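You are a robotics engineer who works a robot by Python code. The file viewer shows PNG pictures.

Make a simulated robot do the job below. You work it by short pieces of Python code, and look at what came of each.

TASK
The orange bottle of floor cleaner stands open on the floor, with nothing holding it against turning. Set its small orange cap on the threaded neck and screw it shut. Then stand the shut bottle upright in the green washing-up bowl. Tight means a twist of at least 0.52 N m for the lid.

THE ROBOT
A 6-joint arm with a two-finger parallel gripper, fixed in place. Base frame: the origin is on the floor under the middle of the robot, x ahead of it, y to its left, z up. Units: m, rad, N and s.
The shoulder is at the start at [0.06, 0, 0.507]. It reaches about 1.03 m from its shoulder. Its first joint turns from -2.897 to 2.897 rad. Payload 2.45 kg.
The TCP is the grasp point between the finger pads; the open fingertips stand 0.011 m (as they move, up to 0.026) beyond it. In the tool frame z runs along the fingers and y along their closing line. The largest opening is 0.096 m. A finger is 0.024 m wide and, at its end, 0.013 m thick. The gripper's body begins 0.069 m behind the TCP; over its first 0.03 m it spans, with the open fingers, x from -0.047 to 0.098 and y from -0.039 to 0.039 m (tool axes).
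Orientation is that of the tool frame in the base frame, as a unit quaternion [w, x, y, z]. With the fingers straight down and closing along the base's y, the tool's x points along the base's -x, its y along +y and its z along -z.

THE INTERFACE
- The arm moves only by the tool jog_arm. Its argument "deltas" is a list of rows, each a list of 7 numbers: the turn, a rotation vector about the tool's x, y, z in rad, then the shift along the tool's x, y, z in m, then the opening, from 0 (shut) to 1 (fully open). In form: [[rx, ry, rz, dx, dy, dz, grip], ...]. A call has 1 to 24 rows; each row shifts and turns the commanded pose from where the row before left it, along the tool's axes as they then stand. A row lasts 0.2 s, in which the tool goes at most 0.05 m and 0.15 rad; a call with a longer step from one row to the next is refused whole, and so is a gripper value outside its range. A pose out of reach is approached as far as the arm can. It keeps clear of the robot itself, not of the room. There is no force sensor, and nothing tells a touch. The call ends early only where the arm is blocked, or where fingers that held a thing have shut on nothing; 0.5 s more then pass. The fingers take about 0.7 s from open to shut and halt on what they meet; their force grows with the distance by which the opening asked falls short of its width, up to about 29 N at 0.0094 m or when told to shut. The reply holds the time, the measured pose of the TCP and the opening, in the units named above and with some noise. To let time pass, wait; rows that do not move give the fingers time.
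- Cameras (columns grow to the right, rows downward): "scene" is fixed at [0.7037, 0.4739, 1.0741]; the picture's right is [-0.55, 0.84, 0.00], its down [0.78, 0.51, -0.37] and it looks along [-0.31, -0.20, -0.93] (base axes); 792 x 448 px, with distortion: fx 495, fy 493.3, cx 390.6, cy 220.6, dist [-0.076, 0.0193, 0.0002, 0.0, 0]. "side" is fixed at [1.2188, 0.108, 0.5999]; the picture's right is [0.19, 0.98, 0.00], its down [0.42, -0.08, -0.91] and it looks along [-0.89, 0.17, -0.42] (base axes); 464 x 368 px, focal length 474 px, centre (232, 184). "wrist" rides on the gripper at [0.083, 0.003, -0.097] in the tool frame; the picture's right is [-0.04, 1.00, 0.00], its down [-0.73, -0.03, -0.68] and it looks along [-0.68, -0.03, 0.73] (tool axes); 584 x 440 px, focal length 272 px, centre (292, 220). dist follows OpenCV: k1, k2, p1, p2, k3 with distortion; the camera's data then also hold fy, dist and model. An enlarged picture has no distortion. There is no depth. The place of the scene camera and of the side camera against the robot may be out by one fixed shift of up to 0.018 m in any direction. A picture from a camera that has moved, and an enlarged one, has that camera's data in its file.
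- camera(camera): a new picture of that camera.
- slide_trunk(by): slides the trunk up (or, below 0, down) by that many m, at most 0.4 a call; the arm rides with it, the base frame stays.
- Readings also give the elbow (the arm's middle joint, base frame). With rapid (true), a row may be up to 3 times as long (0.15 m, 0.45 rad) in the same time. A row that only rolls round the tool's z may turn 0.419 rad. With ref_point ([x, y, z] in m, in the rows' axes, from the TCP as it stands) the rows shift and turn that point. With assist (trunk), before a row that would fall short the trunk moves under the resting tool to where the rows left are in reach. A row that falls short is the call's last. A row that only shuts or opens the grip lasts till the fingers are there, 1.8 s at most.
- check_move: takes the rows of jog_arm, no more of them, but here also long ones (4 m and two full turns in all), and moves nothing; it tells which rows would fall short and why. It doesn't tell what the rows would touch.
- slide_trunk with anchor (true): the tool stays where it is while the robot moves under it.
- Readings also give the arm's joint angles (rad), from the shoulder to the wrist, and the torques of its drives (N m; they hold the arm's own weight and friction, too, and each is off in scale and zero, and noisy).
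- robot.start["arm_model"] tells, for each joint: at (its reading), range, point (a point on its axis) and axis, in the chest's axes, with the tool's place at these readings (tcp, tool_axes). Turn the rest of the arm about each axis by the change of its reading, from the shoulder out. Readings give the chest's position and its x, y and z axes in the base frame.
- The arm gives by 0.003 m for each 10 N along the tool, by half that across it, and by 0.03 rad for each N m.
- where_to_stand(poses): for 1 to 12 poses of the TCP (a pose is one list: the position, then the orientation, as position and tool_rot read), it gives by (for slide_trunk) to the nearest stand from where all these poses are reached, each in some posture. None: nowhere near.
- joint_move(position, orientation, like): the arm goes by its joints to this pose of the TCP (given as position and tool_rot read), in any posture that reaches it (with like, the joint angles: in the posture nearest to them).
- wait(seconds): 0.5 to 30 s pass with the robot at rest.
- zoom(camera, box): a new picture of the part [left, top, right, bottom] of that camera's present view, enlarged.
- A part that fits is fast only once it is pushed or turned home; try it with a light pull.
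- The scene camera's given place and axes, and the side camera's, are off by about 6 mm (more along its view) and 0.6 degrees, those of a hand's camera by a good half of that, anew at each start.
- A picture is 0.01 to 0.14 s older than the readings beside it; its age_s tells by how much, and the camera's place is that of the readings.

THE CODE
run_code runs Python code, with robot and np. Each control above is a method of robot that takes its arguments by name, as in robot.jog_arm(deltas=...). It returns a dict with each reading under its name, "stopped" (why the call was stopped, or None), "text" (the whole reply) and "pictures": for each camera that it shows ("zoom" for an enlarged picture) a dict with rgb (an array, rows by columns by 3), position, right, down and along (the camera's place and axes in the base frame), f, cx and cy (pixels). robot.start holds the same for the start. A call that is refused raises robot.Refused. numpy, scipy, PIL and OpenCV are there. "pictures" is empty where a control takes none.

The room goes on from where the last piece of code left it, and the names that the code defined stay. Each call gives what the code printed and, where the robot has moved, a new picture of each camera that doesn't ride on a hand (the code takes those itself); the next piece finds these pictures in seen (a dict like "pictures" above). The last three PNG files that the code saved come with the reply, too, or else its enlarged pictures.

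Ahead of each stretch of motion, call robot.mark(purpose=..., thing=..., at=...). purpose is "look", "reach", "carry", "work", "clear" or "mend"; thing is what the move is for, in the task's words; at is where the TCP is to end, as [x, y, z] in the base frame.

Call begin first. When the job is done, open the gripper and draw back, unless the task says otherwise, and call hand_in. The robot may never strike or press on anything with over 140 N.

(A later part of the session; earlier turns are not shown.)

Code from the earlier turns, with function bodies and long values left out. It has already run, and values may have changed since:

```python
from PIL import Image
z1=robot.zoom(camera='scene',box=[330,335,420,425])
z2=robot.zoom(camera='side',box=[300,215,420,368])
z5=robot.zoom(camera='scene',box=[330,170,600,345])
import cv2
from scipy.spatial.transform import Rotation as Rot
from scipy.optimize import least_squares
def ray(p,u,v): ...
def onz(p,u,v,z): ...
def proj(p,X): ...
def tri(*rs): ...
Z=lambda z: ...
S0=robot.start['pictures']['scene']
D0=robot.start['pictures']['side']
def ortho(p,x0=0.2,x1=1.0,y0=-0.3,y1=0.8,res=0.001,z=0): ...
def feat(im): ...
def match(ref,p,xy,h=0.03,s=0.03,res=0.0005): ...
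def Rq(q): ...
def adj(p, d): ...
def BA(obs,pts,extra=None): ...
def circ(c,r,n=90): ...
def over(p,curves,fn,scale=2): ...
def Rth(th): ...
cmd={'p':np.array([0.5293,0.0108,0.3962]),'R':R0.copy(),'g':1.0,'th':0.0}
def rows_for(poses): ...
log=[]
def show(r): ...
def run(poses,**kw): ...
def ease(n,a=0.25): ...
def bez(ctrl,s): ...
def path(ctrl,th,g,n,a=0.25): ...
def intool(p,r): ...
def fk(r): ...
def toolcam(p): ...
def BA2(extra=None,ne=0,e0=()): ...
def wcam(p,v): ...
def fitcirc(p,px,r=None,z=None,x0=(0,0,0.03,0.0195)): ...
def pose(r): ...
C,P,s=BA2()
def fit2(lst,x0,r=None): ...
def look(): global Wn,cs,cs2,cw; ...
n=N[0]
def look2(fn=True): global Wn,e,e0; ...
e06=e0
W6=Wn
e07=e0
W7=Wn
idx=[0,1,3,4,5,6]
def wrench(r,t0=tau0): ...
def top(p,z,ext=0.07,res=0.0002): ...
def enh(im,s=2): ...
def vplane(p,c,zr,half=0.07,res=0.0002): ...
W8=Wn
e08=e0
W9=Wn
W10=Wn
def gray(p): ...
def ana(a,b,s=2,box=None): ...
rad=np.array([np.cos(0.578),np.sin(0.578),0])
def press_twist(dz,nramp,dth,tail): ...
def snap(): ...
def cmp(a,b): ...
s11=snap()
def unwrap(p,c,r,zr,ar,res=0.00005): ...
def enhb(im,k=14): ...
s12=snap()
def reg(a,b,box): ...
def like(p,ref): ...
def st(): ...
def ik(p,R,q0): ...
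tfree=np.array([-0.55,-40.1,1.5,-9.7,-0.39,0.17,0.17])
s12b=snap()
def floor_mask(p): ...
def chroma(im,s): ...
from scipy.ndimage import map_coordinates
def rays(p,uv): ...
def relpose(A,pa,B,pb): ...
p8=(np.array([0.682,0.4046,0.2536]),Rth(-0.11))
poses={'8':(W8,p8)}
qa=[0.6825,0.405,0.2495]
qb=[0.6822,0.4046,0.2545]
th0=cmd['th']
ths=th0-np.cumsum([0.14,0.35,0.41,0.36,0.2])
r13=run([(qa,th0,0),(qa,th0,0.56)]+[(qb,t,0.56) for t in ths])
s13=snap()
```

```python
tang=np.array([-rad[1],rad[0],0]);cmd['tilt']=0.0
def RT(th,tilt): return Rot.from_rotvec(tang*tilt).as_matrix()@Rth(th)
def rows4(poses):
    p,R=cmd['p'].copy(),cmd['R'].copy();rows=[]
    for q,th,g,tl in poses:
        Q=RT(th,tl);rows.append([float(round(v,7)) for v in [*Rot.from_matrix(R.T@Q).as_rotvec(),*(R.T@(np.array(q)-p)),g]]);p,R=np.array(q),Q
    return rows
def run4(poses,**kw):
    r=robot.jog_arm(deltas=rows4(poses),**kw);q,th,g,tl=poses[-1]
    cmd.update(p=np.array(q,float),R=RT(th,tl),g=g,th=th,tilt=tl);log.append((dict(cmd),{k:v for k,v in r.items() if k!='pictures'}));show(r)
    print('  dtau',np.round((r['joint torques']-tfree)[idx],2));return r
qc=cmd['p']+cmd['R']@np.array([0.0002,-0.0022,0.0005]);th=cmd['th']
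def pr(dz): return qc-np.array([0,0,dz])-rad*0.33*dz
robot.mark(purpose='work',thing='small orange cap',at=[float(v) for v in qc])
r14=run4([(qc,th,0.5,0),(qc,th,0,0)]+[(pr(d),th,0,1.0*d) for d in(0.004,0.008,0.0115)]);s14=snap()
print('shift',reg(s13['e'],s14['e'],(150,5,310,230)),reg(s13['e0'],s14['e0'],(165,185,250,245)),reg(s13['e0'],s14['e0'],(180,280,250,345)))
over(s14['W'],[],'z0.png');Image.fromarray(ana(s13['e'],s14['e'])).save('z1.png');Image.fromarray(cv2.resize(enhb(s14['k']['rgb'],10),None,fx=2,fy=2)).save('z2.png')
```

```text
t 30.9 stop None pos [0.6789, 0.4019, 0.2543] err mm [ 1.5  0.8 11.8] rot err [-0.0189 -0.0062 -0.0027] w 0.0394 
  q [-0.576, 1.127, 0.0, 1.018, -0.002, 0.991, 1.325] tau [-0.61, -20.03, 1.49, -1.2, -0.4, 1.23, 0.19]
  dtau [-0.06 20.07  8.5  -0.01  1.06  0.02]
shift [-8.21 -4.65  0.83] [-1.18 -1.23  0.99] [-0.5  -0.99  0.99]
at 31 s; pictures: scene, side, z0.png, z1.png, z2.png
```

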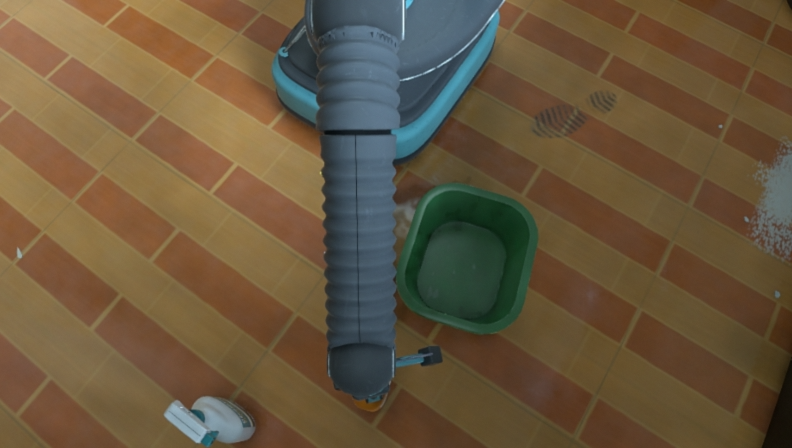

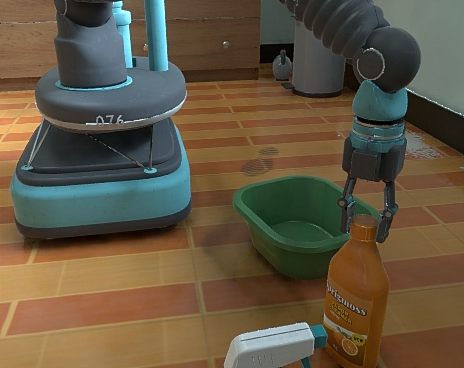

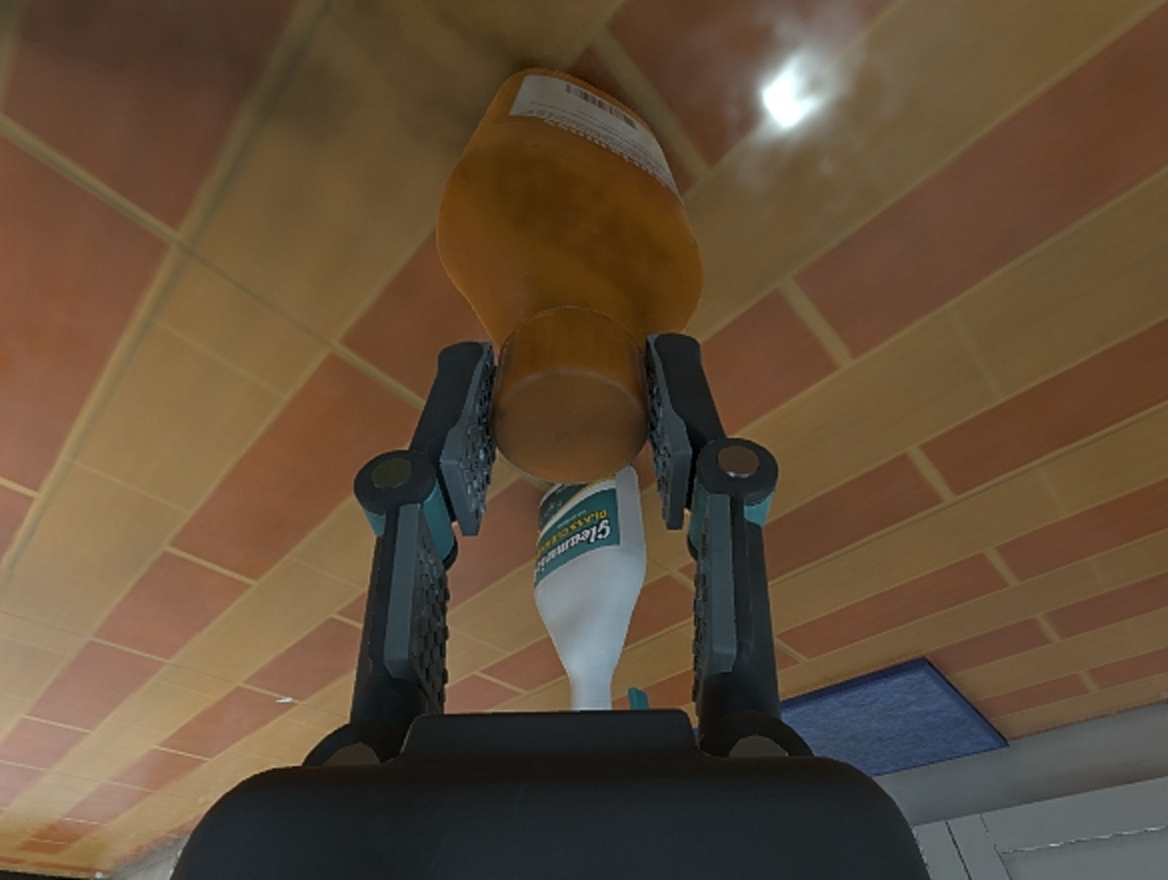

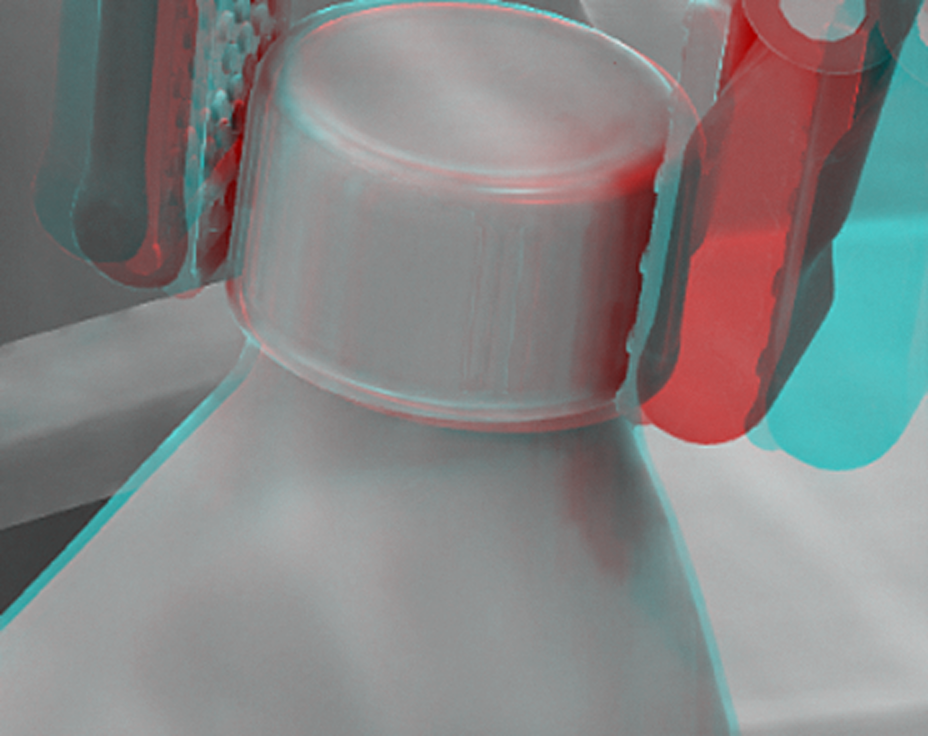

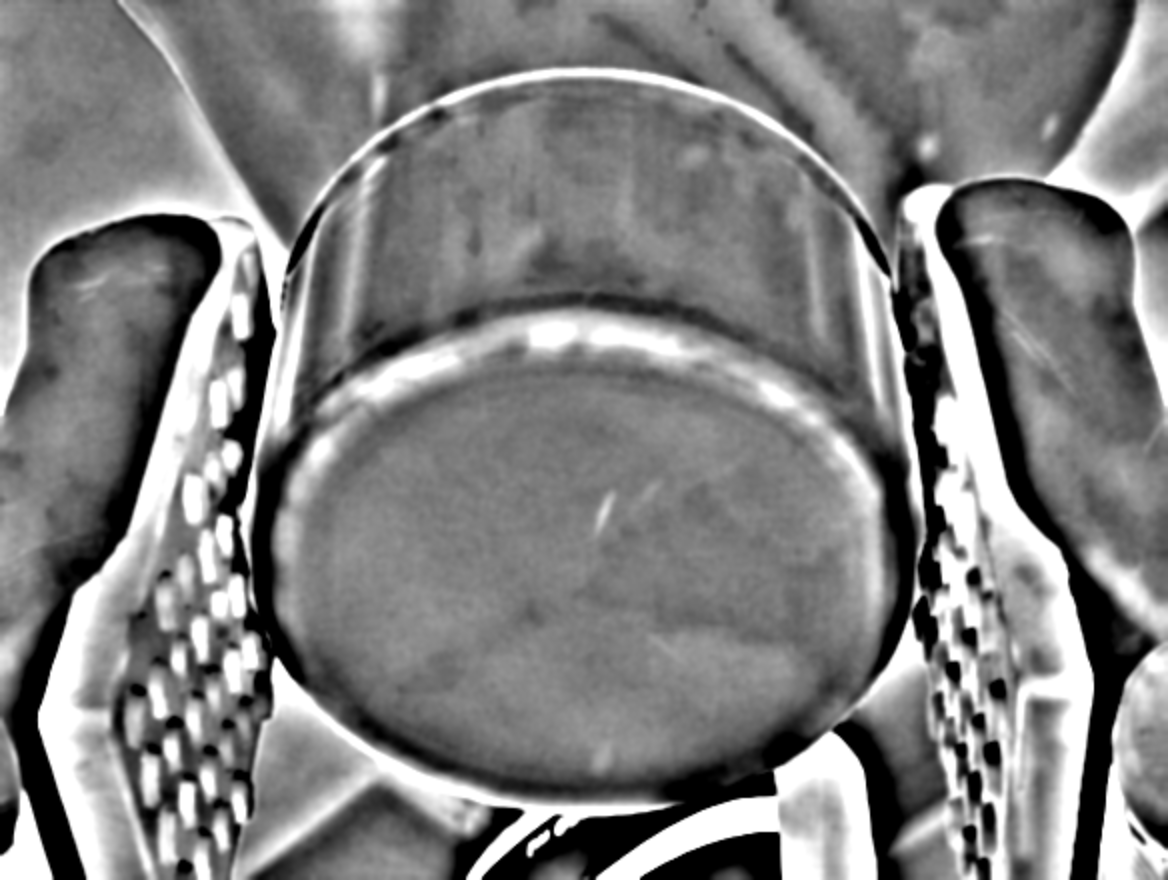

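```python
q=cmd['p']+0.0025*np.array([np.cos(0.42),np.sin(0.42),0])
r15=run4([(q,cmd['th'],0,cmd['tilt'])]);s15=snap()
def sh(a,b): print('shift',reg(a['e'],b['e'],(150,15,310,230)),reg(a['e0'],b['e0'],(165,185,250,245)),reg(a['e0'],b['e0'],(180,280,250,345)))
sh(s13,s15)
```

```text
t 31.4 stop None pos [0.6809, 0.4031, 0.2535] err mm [ 1.2  1.  11. ] rot err [-0.0112 -0.0028 -0.0046] w 0.0394 
  q [-0.576, 1.138, 0.0, 0.995, 0.0, 1.011, 1.321] tau [0.32, -22.5, 1.55, -2.86, -0.6, -0.09, 0.07]
  dtau [ 0.87 17.6   6.84 -0.21 -0.26 -0.1 ]
shift [-0.24  1.09  0.91] [-0.01  0.12  1.  ] [0.02 0.07 1.  ]
at 31 s; pictures: scene, side, 133_zoom.png, 135_zoom.png, 136_zoom.png
```

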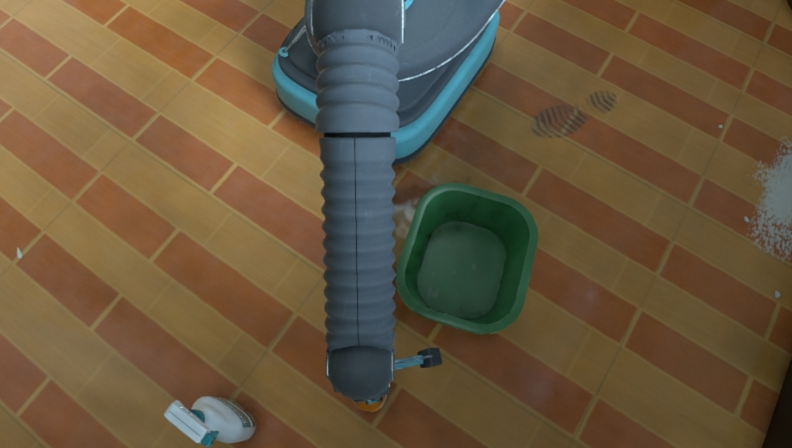

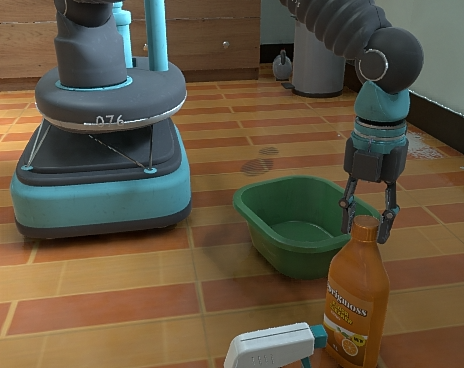

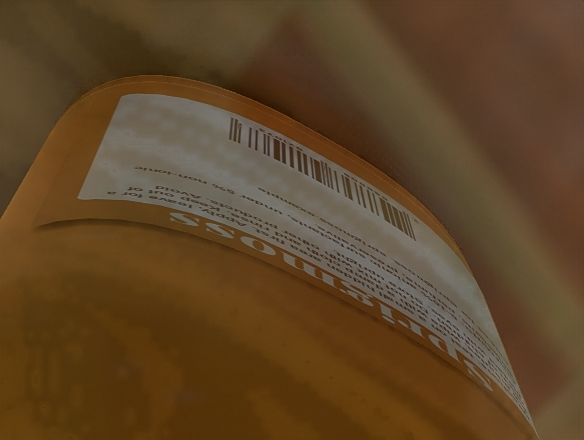

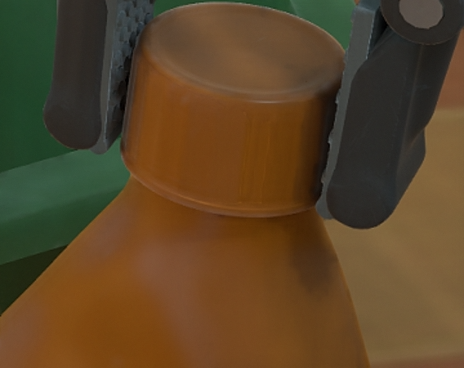

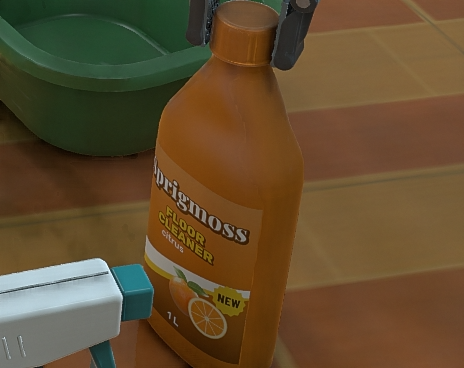

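```python
def twist(ds,prev):
    th=cmd['th']+np.cumsum(ds);th0=cmd['th']
    r=run4([(cmd['p'],t,0,cmd['tilt']) for t in th]);s=snap();sh(prev,s)
    x,k,sd=relpose(prev['W'],(qc,Rth(th0)),s['W'],(qc,Rth(th[-1])));print('hand: dpos',np.round(x[:3]*1000,2),'rot (z>0 lag) mrad',np.round(x[3:6]*1000,1))
    print('bottle in hand',reg(prev['m'],s['m'],(70,85,150,210)),reg(prev['m'],s['m'],(340,170,430,260)))
    return r,s
r16,s16=twist([0.015,0.015],s15)
Image.fromarray(ana(s15['k'],s16['k'])).save('z0.png')
```

```text
t 32.1 stop None pos [0.6812, 0.4032, 0.2536] err mm [ 1.5  1.1 11.1] rot err [-0.0112 -0.0025 -0.0138] w 0.0394 
  q [-0.576, 1.138, 0.0, 0.993, 0.0, 1.012, 1.342] tau [0.23, -20.71, 1.66, -2.93, -0.3, -0.14, 0.34]
  dtau [ 0.78 19.39  6.77  0.09 -0.31  0.17]
shift [ 0.38 -0.16  0.95] [-0.49 -0.09  0.98] [-0.7   0.08  1.  ]
hand: dpos [0.31 0.12 0.09] rot (z>0 lag) mrad [-0.3 -0.4 11.3]
bottle in hand [-1.31  0.17  0.97] [-0.89 -0.87  0.99]
at 32 s; pictures: scene, side, z0.png
```

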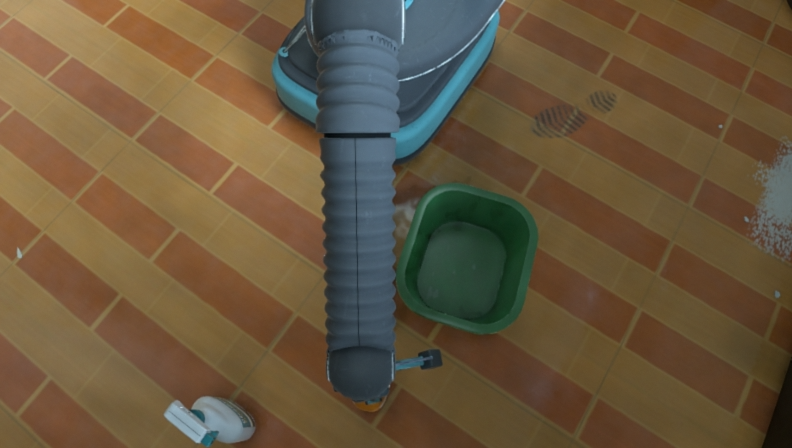

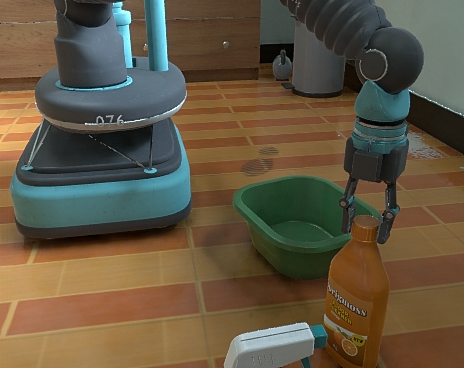

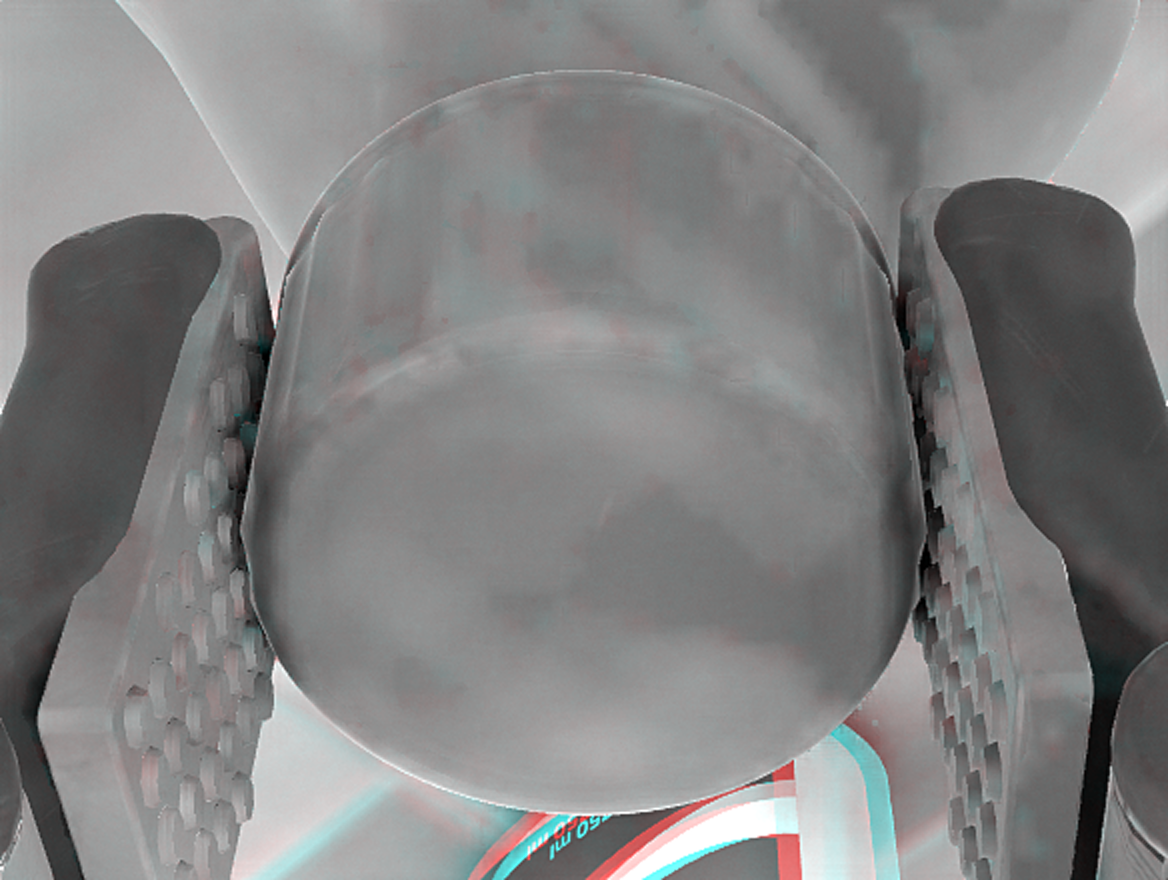

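```python
for i in range(3):
    x=robot.wait(seconds=0.5);print(np.round((x['joint torques']-tfree)[idx],2),x['joint angles'][6])
    s=snap();sh(s16,s)
    x,k,sd=relpose(s16['W'],(qc,Rth(cmd['th'])),s['W'],(qc,Rth(cmd['th'])));print('hand',np.round(x[:3]*1000,2),np.round(x[3:6]*1000,1))
s16b=s
o1=Z(robot.zoom(camera='side',box=[0,50,250,250]));o2=Z(robot.zoom(camera='scene',box=[250,0,560,200]))
over(o1,[],'z0.png');over(o2,[],'z1.png',1)
Image.fromarray(ortho(adj(S0,C['scene']),-0.6,1.1,-0.7,1.5,0.002)).save('z2.png')
```

```text
[ 1.85 18.97  6.11 -0.07 -0.43  0.17] 1.346
shift [0.6  0.25 0.96] [-0.1  -0.11  0.99] [-0.19 -0.04  1.  ]
hand [ 0.07 -0.01 -0.07] [ 0.9 -0.2 -5.5]
[ 1.29 18.12  6.85 -0.09 -0.44  0.1 ] 1.349
shift [1.   0.85 0.94] [-0.18 -0.06  0.99] [-0.26  0.03  1.  ]
hand [ 0.22  0.01 -0.08] [ 1.9 -0.3 -8.9]
[ 1.42 18.11  6.49 -0.24 -0.43 -0.05] 1.349
shift [0.95 0.91 0.94] [-0.19 -0.05  0.98] [-0.28  0.02  1.  ]
hand [ 0.25 -0.01 -0.02] [  2.1  -0.1 -10.3]
at 34 s; pictures: scene, side, z0.png, z1.png, z2.png
```

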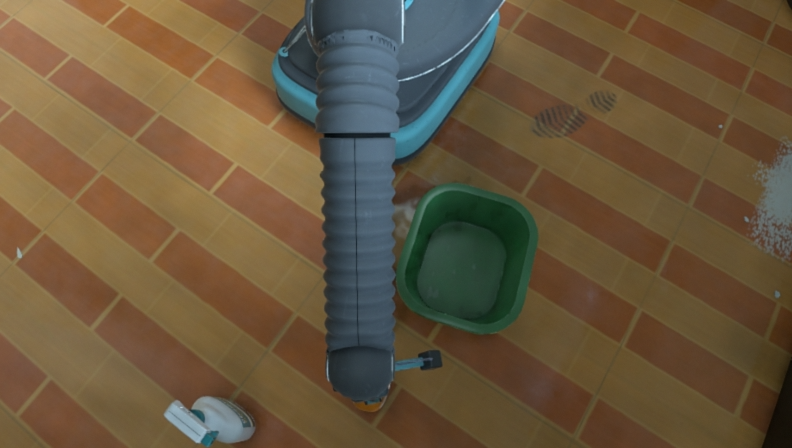

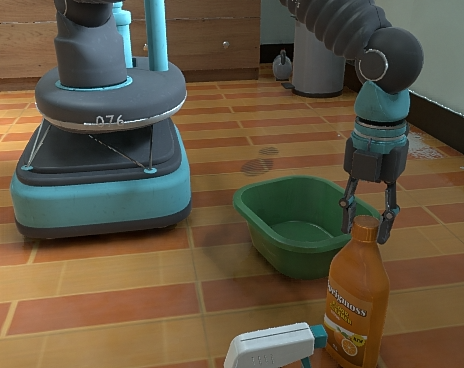

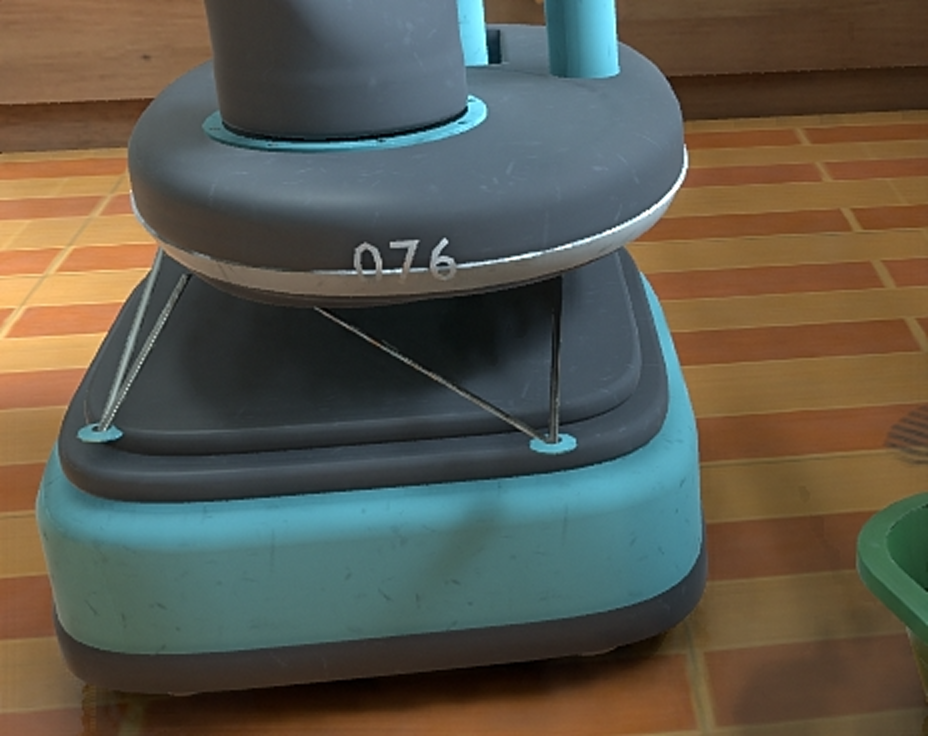

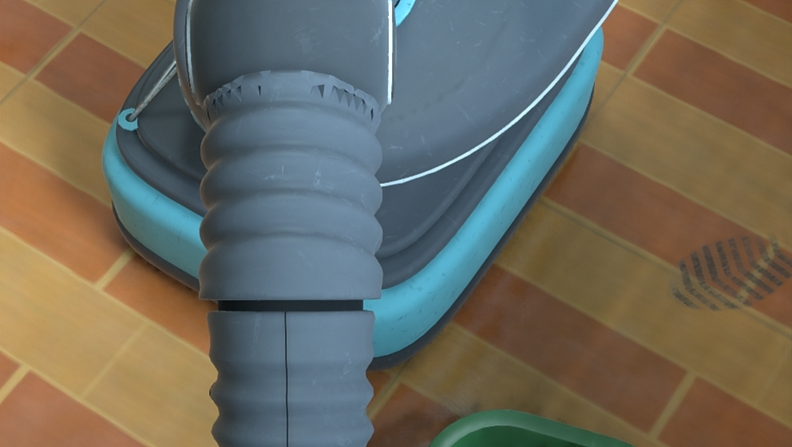

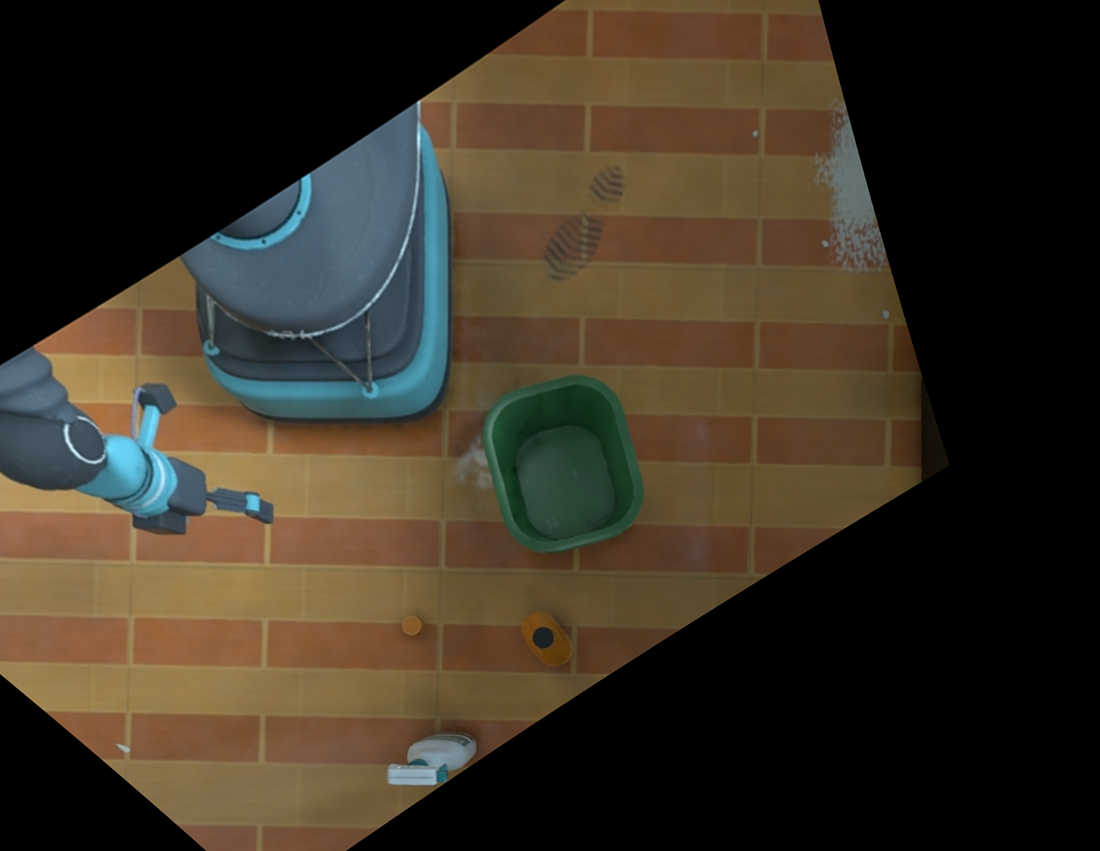

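```python
v1=Z(robot.zoom(camera='scene',box=[600,250,792,448]));v2=Z(robot.zoom(camera='side',box=[404,95,464,175]))
over(v1,[],'z0.png',1);over(v2,[],'z1.png')
Image.fromarray(ortho(adj(v1,C['scene']),-0.1,0.5,0.8,1.3,0.001)).save('z2.png')
Da=adj(D0,C['side'])
for uv in((463,157),(420,131),(380,107),(350,88)): print(onz(Da,*uv,0))
# foot outline from the first top view (widest part, about z=0.15)
P1=adj(Z(z1),C['scene'])
out=np.array([(372,88),(340,93),(312,110),(295,140),(287,190),(287,240),(293,300),(308,345),(335,371),(385,380),(430,368),(455,335),(462,290),(459,220),(450,160),(432,117),(405,94)])
O=np.array([onz(P1,u,v,0.13)[:2] for u,v in out])
def f(x):
    d=O-x[:2];c,s=np.cos(x[2]),np.sin(x[2]);a=d@[c,s];b=d@[-s,c]
    return (abs(a/x[3])**x[5]+abs(b/x[4])**x[5])**(1/x[5])-1
se=least_squares(f,[0.68,0.4,0.5,0.052,0.031,2.5]).x;print(se)
def hsup(phi):
    m=se[5]/(se[5]-1);return (abs(0.051*np.sin(phi))**m+abs(0.031*np.cos(phi))**m)**(1/m)
for d in range(0,91,10): print(d,round(hsup(np.radians(d)),4),round((hsup(np.radians(d)+.01)-hsup(np.radians(d)))/.01,4))
# present direction of the long axis, from the label's lower edge in the hand picture
Wm=wcam(s15['m'],(qc,Rth(0.75)))
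pa=onz(Wm,232,116,0.03);pb=onz(Wm,405,207,0.03);print(np.degrees(np.arctan2(*(pb-pa)[1::-1])))
Dz=adj(Z(z2),C['side']);pa=onz(Dz,162,305,0.03);pb=onz(Dz,212,335,0.03);print('start',np.degrees(np.arctan2(*(pb-pa)[1::-1])),np.degrees(se[2]))
```

```text
[-0.0503  1.1271  0.    ]
[-0.3141  1.1297  0.    ]
[-0.6397  1.1315  0.    ]
[-0.981   1.1417  0.    ]
[0.6818 0.4027 0.6704 0.0518 0.0322 2.7489]
0 0.031 0.0029
10 0.0332 0.0186
20 0.0368 0.022
30 0.0407 0.0215
40 0.0443 0.0189
50 0.0472 0.0148
60 0.0494 0.0099
70 0.0507 0.0048
80 0.0512 0.0002
90 0.051 0.0008
20.31692854726109
start 34.68374861628344 38.413198146053105
at 34 s; pictures: z0.png, z1.png, z2.png
```

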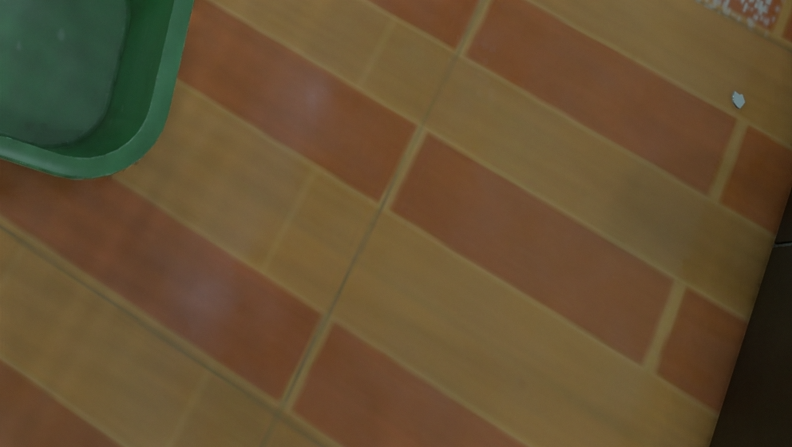

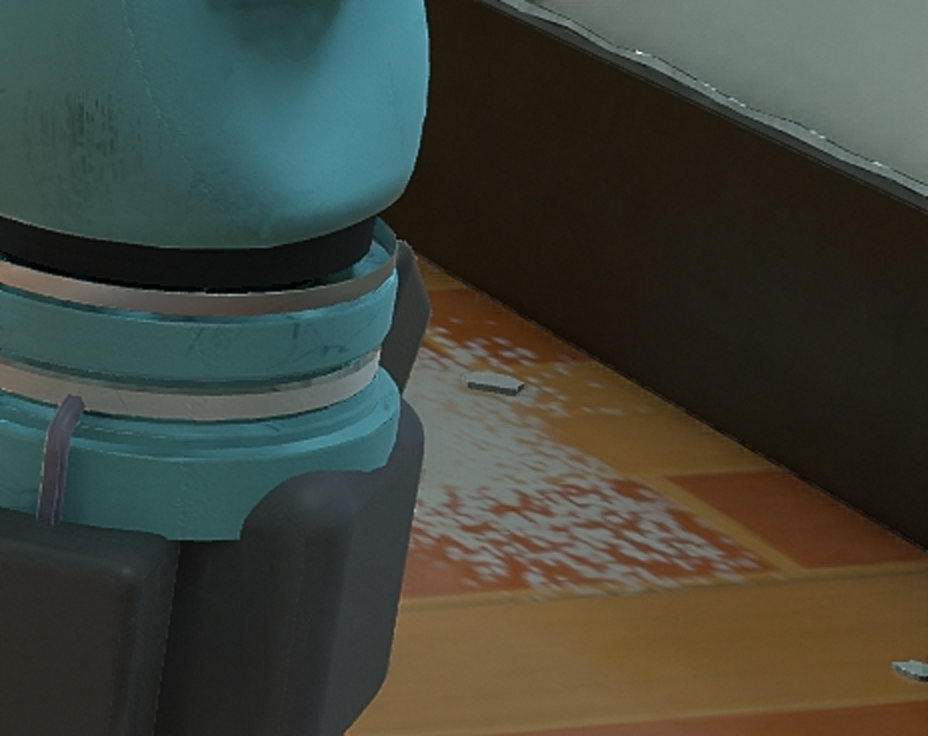

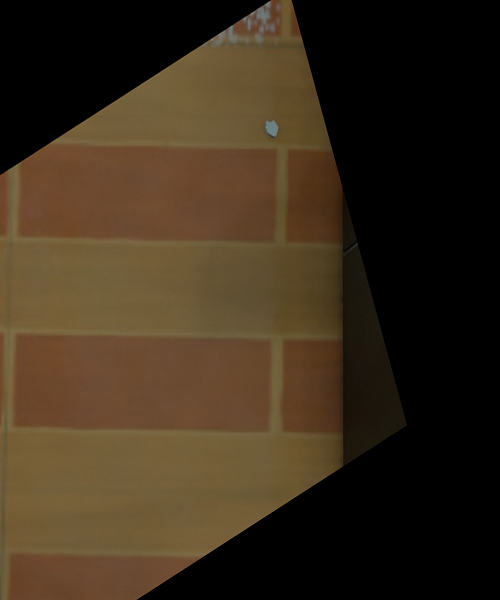

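```python
P5=adj(Z(z5),C['scene'])
rim=np.array([(365,34),(320,43),(285,68),(262,125),(235,200),(220,265),(226,315),(252,352),(310,382),(380,405),(440,417),(490,405),(528,368),(548,305),(568,225),(577,165),(565,120),(528,82),(470,60),(410,42)])
for zz in(0.11,0.12,0.13):
    X=np.array([onz(P5,u,v,zz) for u,v in rim]);uv=proj(Da,X);print(zz,uv.min(0),uv.max(0))
zr=0.12;RIM=np.array([onz(P5,u,v,zr) for u,v in rim])
over(Da,[RIM],'z0.png')
bt=np.array([(365,131),(315,155),(288,220),(274,290),(300,345),(390,378),(450,362),(480,300),(496,220),(465,160)])
BT=np.array([onz(P5,u,v,0.004) for u,v in bt])
print(cv2.minAreaRect(RIM[:,:2].astype(np.float32)),cv2.minAreaRect(BT[:,:2].astype(np.float32)))
d=RIM[:,:2]-[0.06,0];print(np.round(np.c_[np.degrees(np.arctan2(d[:,1],d[:,0])),np.linalg.norm(d,axis=1)],2).T)
def RB(th,b): return Rot.from_rotvec([b,0,0]).as_matrix()@Rth(th)
def rowsR(poses):
    p,R=cmd['p'].copy(),cmd['R'].copy();rows=[]
    for q,Q,g in poses:
        rows.append([float(round(v,7)) for v in [*Rot.from_matrix(R.T@Q).as_rotvec(),*(R.T@(np.array(q)-p)),g]]);p,R=np.array(q),Q
    return rows
H=0.2515
for bd in(48,52,56):
  for xw in(0.14,0.2):
    b=np.radians(bd);R=RB(-0.1,b);h=0.036;B=np.array([xw,1.143-h*np.cos(b),h*np.sin(b)]);T=B-H*R[:,2]
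    pl=[([0.68,0.40,0.42],Rth(-0.78),0),([0.22,0.72,0.27],Rth(-0.1),0),(T,R,0),(T+[0,0.02,0]+0.012*R[:,2],R,0),(T+[0,0.02,0]+0.012*R[:,2],RB(1.2,b),0)]
    print(bd,xw,T,np.linalg.norm(T-0.2216*R[:,2]-[0.06,0,0.5074]),robot.check_move(deltas=rowsR(pl))['text'])
```

```text
0.11 [232.8529 174.4994] [382.7368 247.9707]
0.12 [234.058  171.6372] [383.5371 243.8629]
0.13 [235.2811 168.7304] [384.3489 239.6992]
((0.3712589740753174, 0.4307886064052582), (0.30031588673591614, 0.2568613290786743), 13.702649116516113) ((0.3674193322658539, 0.43255311250686646), (0.21252880990505219, 0.18005187809467316), 15.300111770629883)
[[60.11 54.21 48.73 44.24 40.11 38.09 38.17 39.77 43.41 47.56 50.96 54.2
  57.52 60.96 65.78 69.66 71.72 71.75 68.69 64.38]
 [ 0.38  0.37  0.38  0.43  0.49  0.54  0.58  0.61  0.64  0.67  0.69  0.69
   0.68  0.64  0.6   0.57  0.53  0.49  0.44  0.4 ]]
48 0.14 [0.14  0.932 0.195] 0.7887440262703239 would fall short: row 4, 5 (row 4: the arm is stretched; short by 0.015 m and 0.0 rad; no clear posture reaches the last pose from here; with assist the robot looks for a place from which the rows are in reach)
48 0.2 [0.2   0.932 0.195] 0.7970678383783413 would fall short: row 4, 5 (row 4: the arm is stretched; short by 0.023 m and 0.0 rad; no clear posture reaches the last pose from here; with assist the robot looks for a place from which the rows are in reach)
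52 0.14 [0.14   0.9227 0.1832] 0.7753715036719203 every row is in reach
52 0.2 [0.2    0.9227 0.1832] 0.7838373356165517 would fall short: row 4, 5 (row 4: the arm is stretched; short by 0.01 m and 0.0 rad; no clear posture reaches the last pose from here; with assist the robot looks for a place from which the rows are in reach)
56 0.14 [0.14   0.9144 0.1705] 0.7652585481097166 would fall short: row 4 (row 4: the arm is stretched; short by 0.007 m and 0.0 rad; another posture of the arm reaches the last pose; with assist the robot looks for a place from which the rows are in reach)
56 0.2 [0.2    0.9144 0.1705] 0.7738350247016423 every row is in reach
at 34 s; pictures: scene, side, z0.png
```

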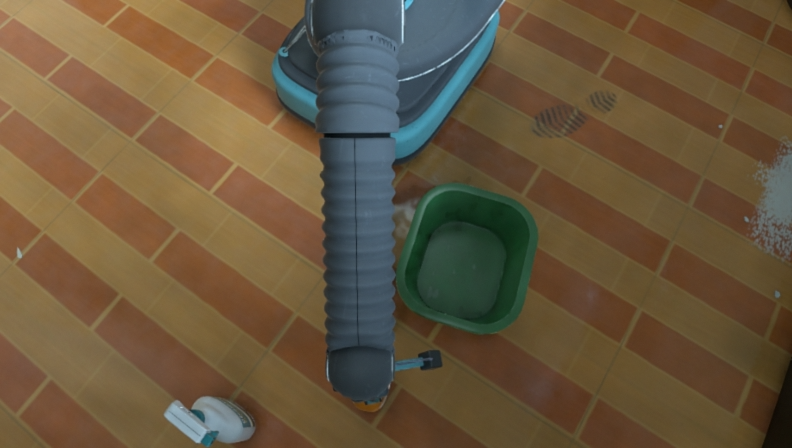

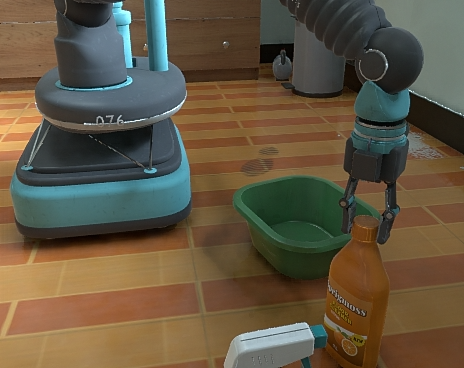

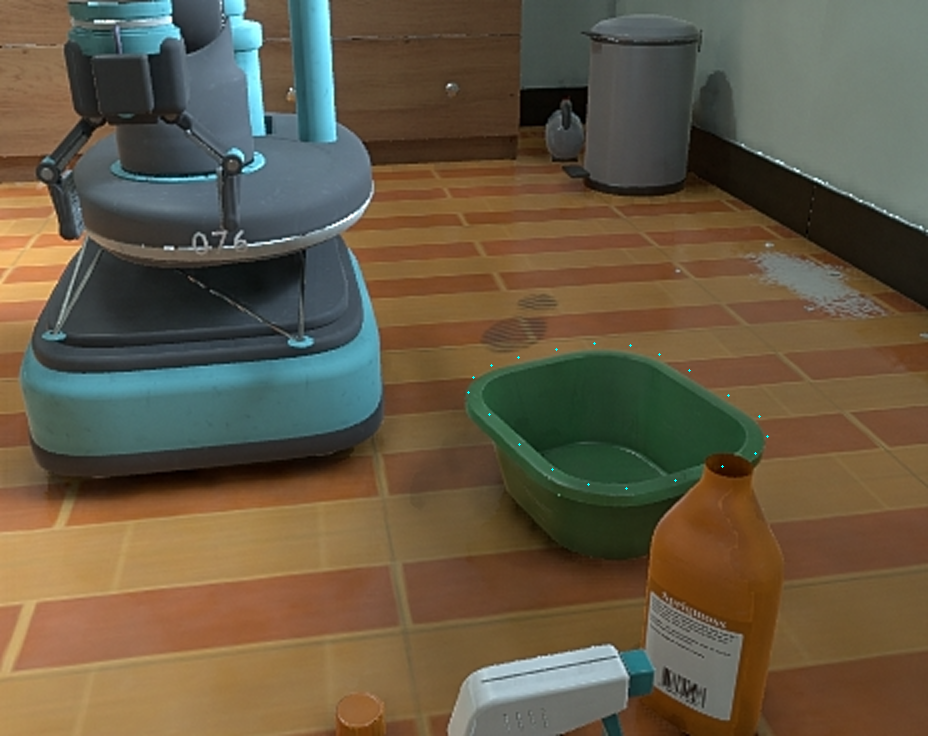

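```python
qg=qc+np.array([0.0002,0.0001,-0.002]);th0=cmd['th']
robot.mark(purpose='reach',thing='small orange cap',at=[float(v) for v in qg])
ths=th0-np.cumsum([0.14,0.35,0.41,0.36,0.2])
r17=run4([(qc,th0,0,0),(qc,th0,0.54,0)]+[(qg,t,0.54,0) for t in ths]+[(qg,ths[-1],0,0)]);s17=snap();sh(s16b,s17);print(cmd['th'],fk(r17)[0])
over(s17['W'],[],'z0.png');over(s17['e'],[],'z1.png');Image.fromarray(cv2.resize(enhb(s17['k']['rgb'],10),None,fx=2,fy=2)).save('z2.png')
```

```text
t 37.0 stop None pos [0.6817, 0.4031, 0.2507] err mm [ 0.9 -0.1 -1.3] rot err [-0.0012 -0.0026  0.003 ] w 0.0392 
  q [-0.576, 1.138, 0.0, 1.0, 0.002, 1.004, -0.103] tau [-0.01, -40.07, 1.73, -9.18, -0.32, 0.26, 0.17]
  dtau [0.54 0.03 0.52 0.07 0.09 0.  ]
shift [-49.54  10.83   0.16] [-0.83 -0.08  0.99] [-0.66 -0.    1.  ]
-0.6799999999999995 [0.6807 0.4032 0.2522]
at 37 s; pictures: scene, side, z0.png, z1.png, z2.png
```

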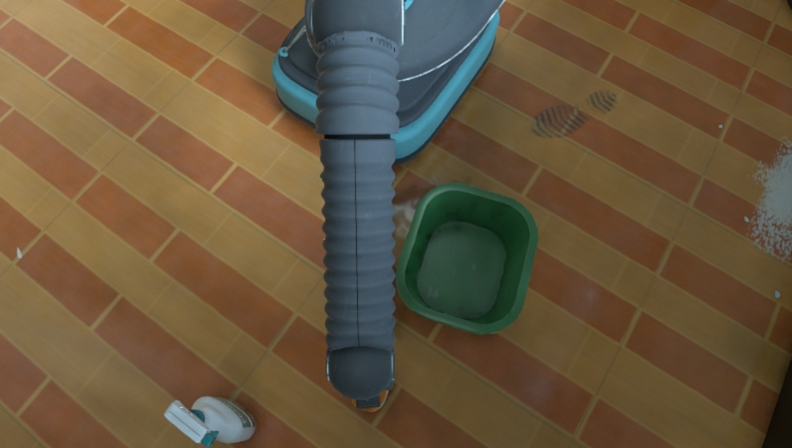

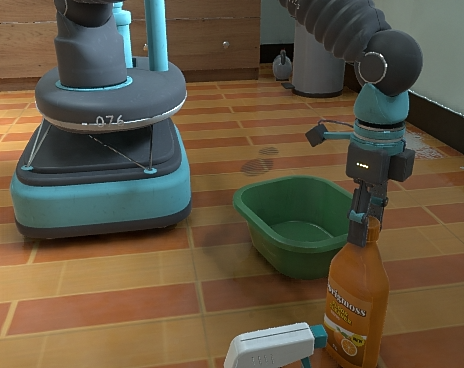

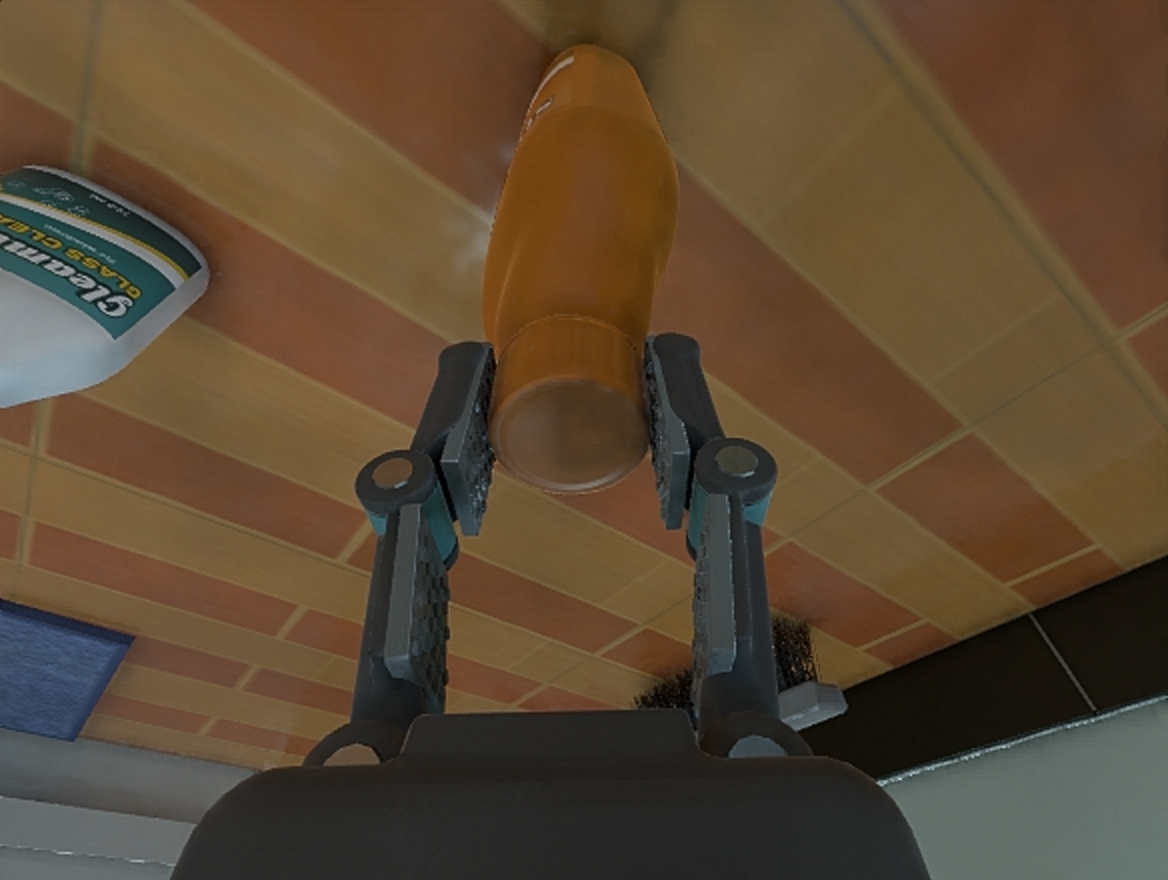

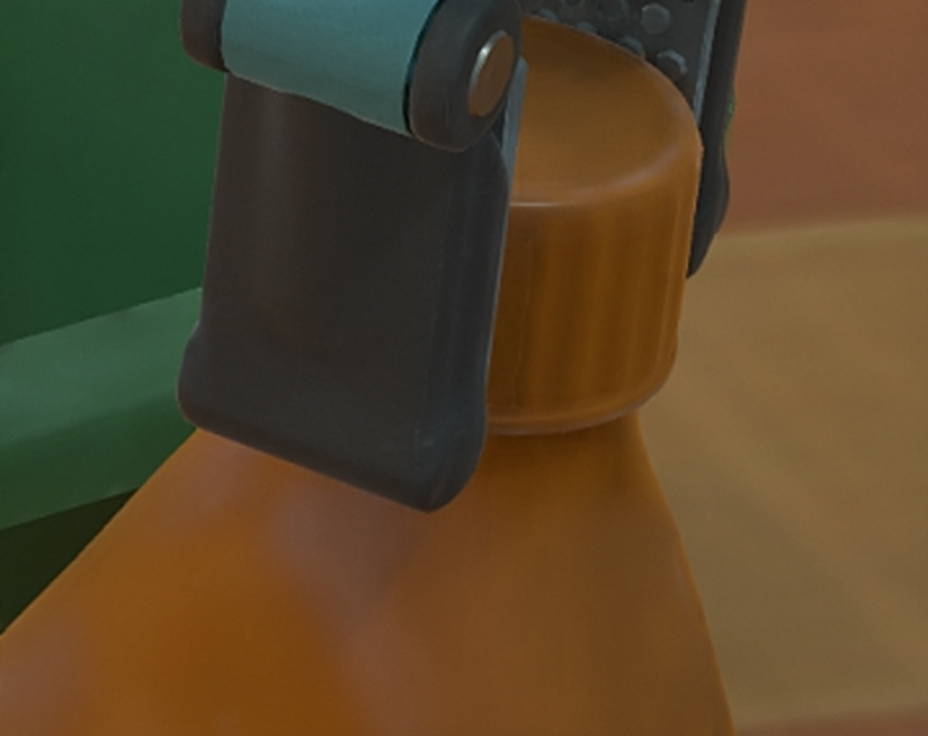

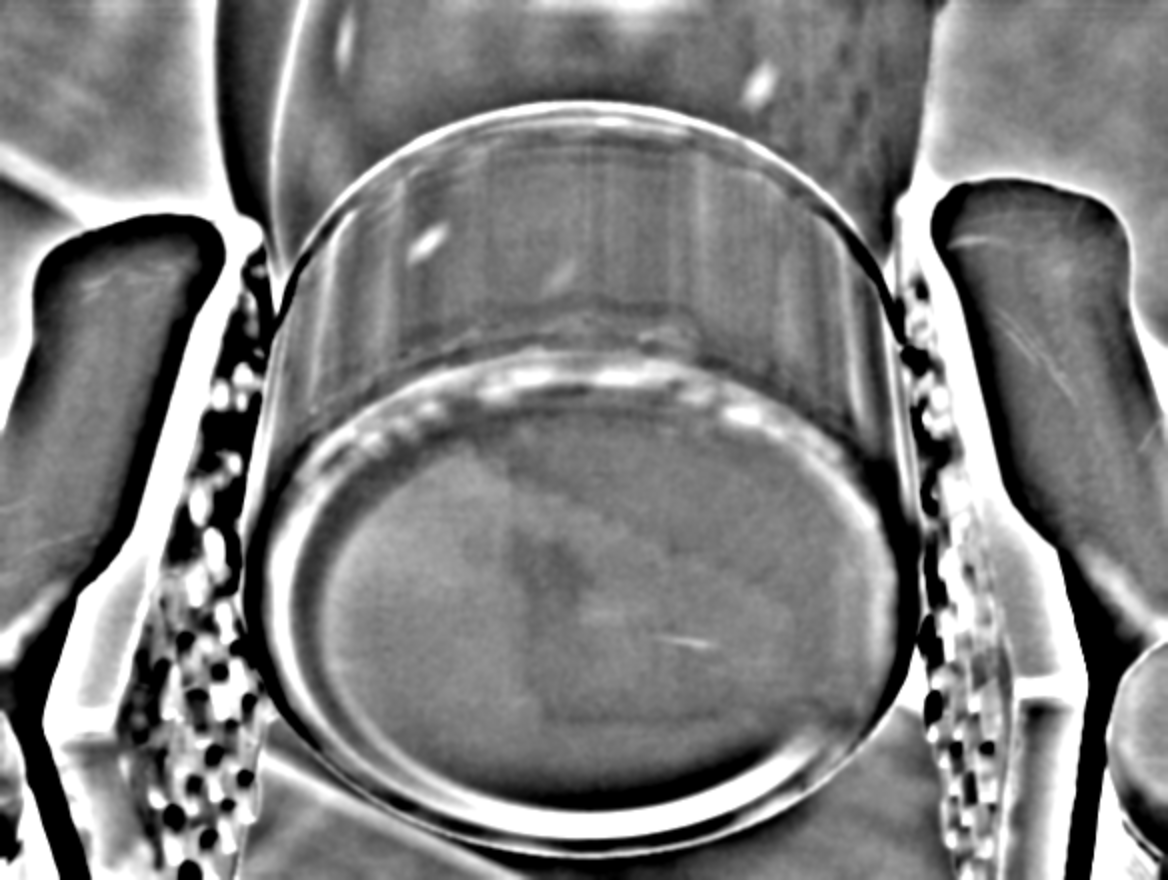

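```python
def runR(poses,**kw):
    rows=rowsR(poses);r=robot.jog_arm(deltas=rows,**kw);q,Q,g=poses[-1]
    cmd.update(p=np.array(q,float),R=Q,g=g);log.append((dict(cmd),{k:v for k,v in r.items() if k!='pictures'}));show(r);return r
def steps(pl):
    a=np.array(rowsR(pl));return len(a),np.linalg.norm(a[:,:3],axis=1).max(),np.linalg.norm(a[:,3:6],axis=1).max()
H=0.252;AZ=np.radians(85);er=np.array([np.cos(AZ),np.sin(AZ),0]);et=np.array([np.sin(AZ),-np.cos(AZ),0]);SH=np.array([0.06,0,0])
def RW(th,b): return Rot.from_rotvec(et*b).as_matrix()@Rth(th)
def bottle_pts(T,R):
    return np.array([T+R[:,2]*(H-z) for z in np.linspace(0,0.2,21)])
from shapely import __version__ as _v
```

```text
Traceback (most recent call last):
  File "code40", line 10, in <module>
    from shapely import __version__ as _v
ModuleNotFoundError: No module named 'shapely'
at 37 s; pictures: none, as the robot has not moved
```

```python
RIM=np.array([onz(P5,u,v,0.107) for u,v in rim]);poly=(RIM[:,:2]*1000).astype(np.float32)
def dbowl(B): return -cv2.pointPolygonTest(poly,(float(B[0]*1000),float(B[1]*1000)),True)/1000
B0=cmd['p']+H*cmd['R'][:,2];B1=SH+0.80*er+[0,0,0.03];b1_=np.radians(10)
s=ease(22,0.2);Bs=bez([B0,B0+[0,0,0.16],[0.60,0.62,0.22],[0.33,0.75,0.12],B1],s)
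pl=[]
for B,si in zip(Bs,s):
    R=RW(-0.68*(1-si),b1_*max(0,(si-0.4)/0.6)**2);pl.append((B-H*R[:,2],R,0));print(B,round(dbowl(B),3))
print(steps(pl),robot.check_move(deltas=rowsR(pl))['text'])
```

```text
[0.6807 0.4033 0.0051] 0.156
[0.6802 0.4046 0.0205] 0.155
[0.6777 0.4103 0.0455] 0.153
[0.6702 0.4255 0.0772] 0.147
[0.6544 0.4525 0.1085] 0.134
[0.6322 0.485  0.1308] 0.119
[0.6053 0.5186 0.1448] 0.101
[0.5752 0.5516 0.1522] 0.085
[0.5427 0.583  0.1546] 0.071
[0.5084 0.6126 0.153 ] 0.068
[0.4727 0.6401 0.1482] 0.077
[0.4359 0.6655 0.1409] 0.092
[0.3983 0.6889 0.1313] 0.117
[0.36   0.7102 0.12  ] 0.145
[0.3211 0.7297 0.1072] 0.171
[0.2818 0.7472 0.093 ] 0.198
[0.2422 0.7629 0.0777] 0.222
[0.2029 0.7765 0.0618] 0.248
[0.171  0.7862 0.0482] 0.267
[0.1481 0.7924 0.0382] 0.281
[0.1343 0.7959 0.0321] 0.289
[0.1297 0.797  0.03  ] 0.292
(22, np.float64(0.045628151432531204), np.float64(0.045293031857671)) every row is in reach
at 37 s; pictures: scene, side
```

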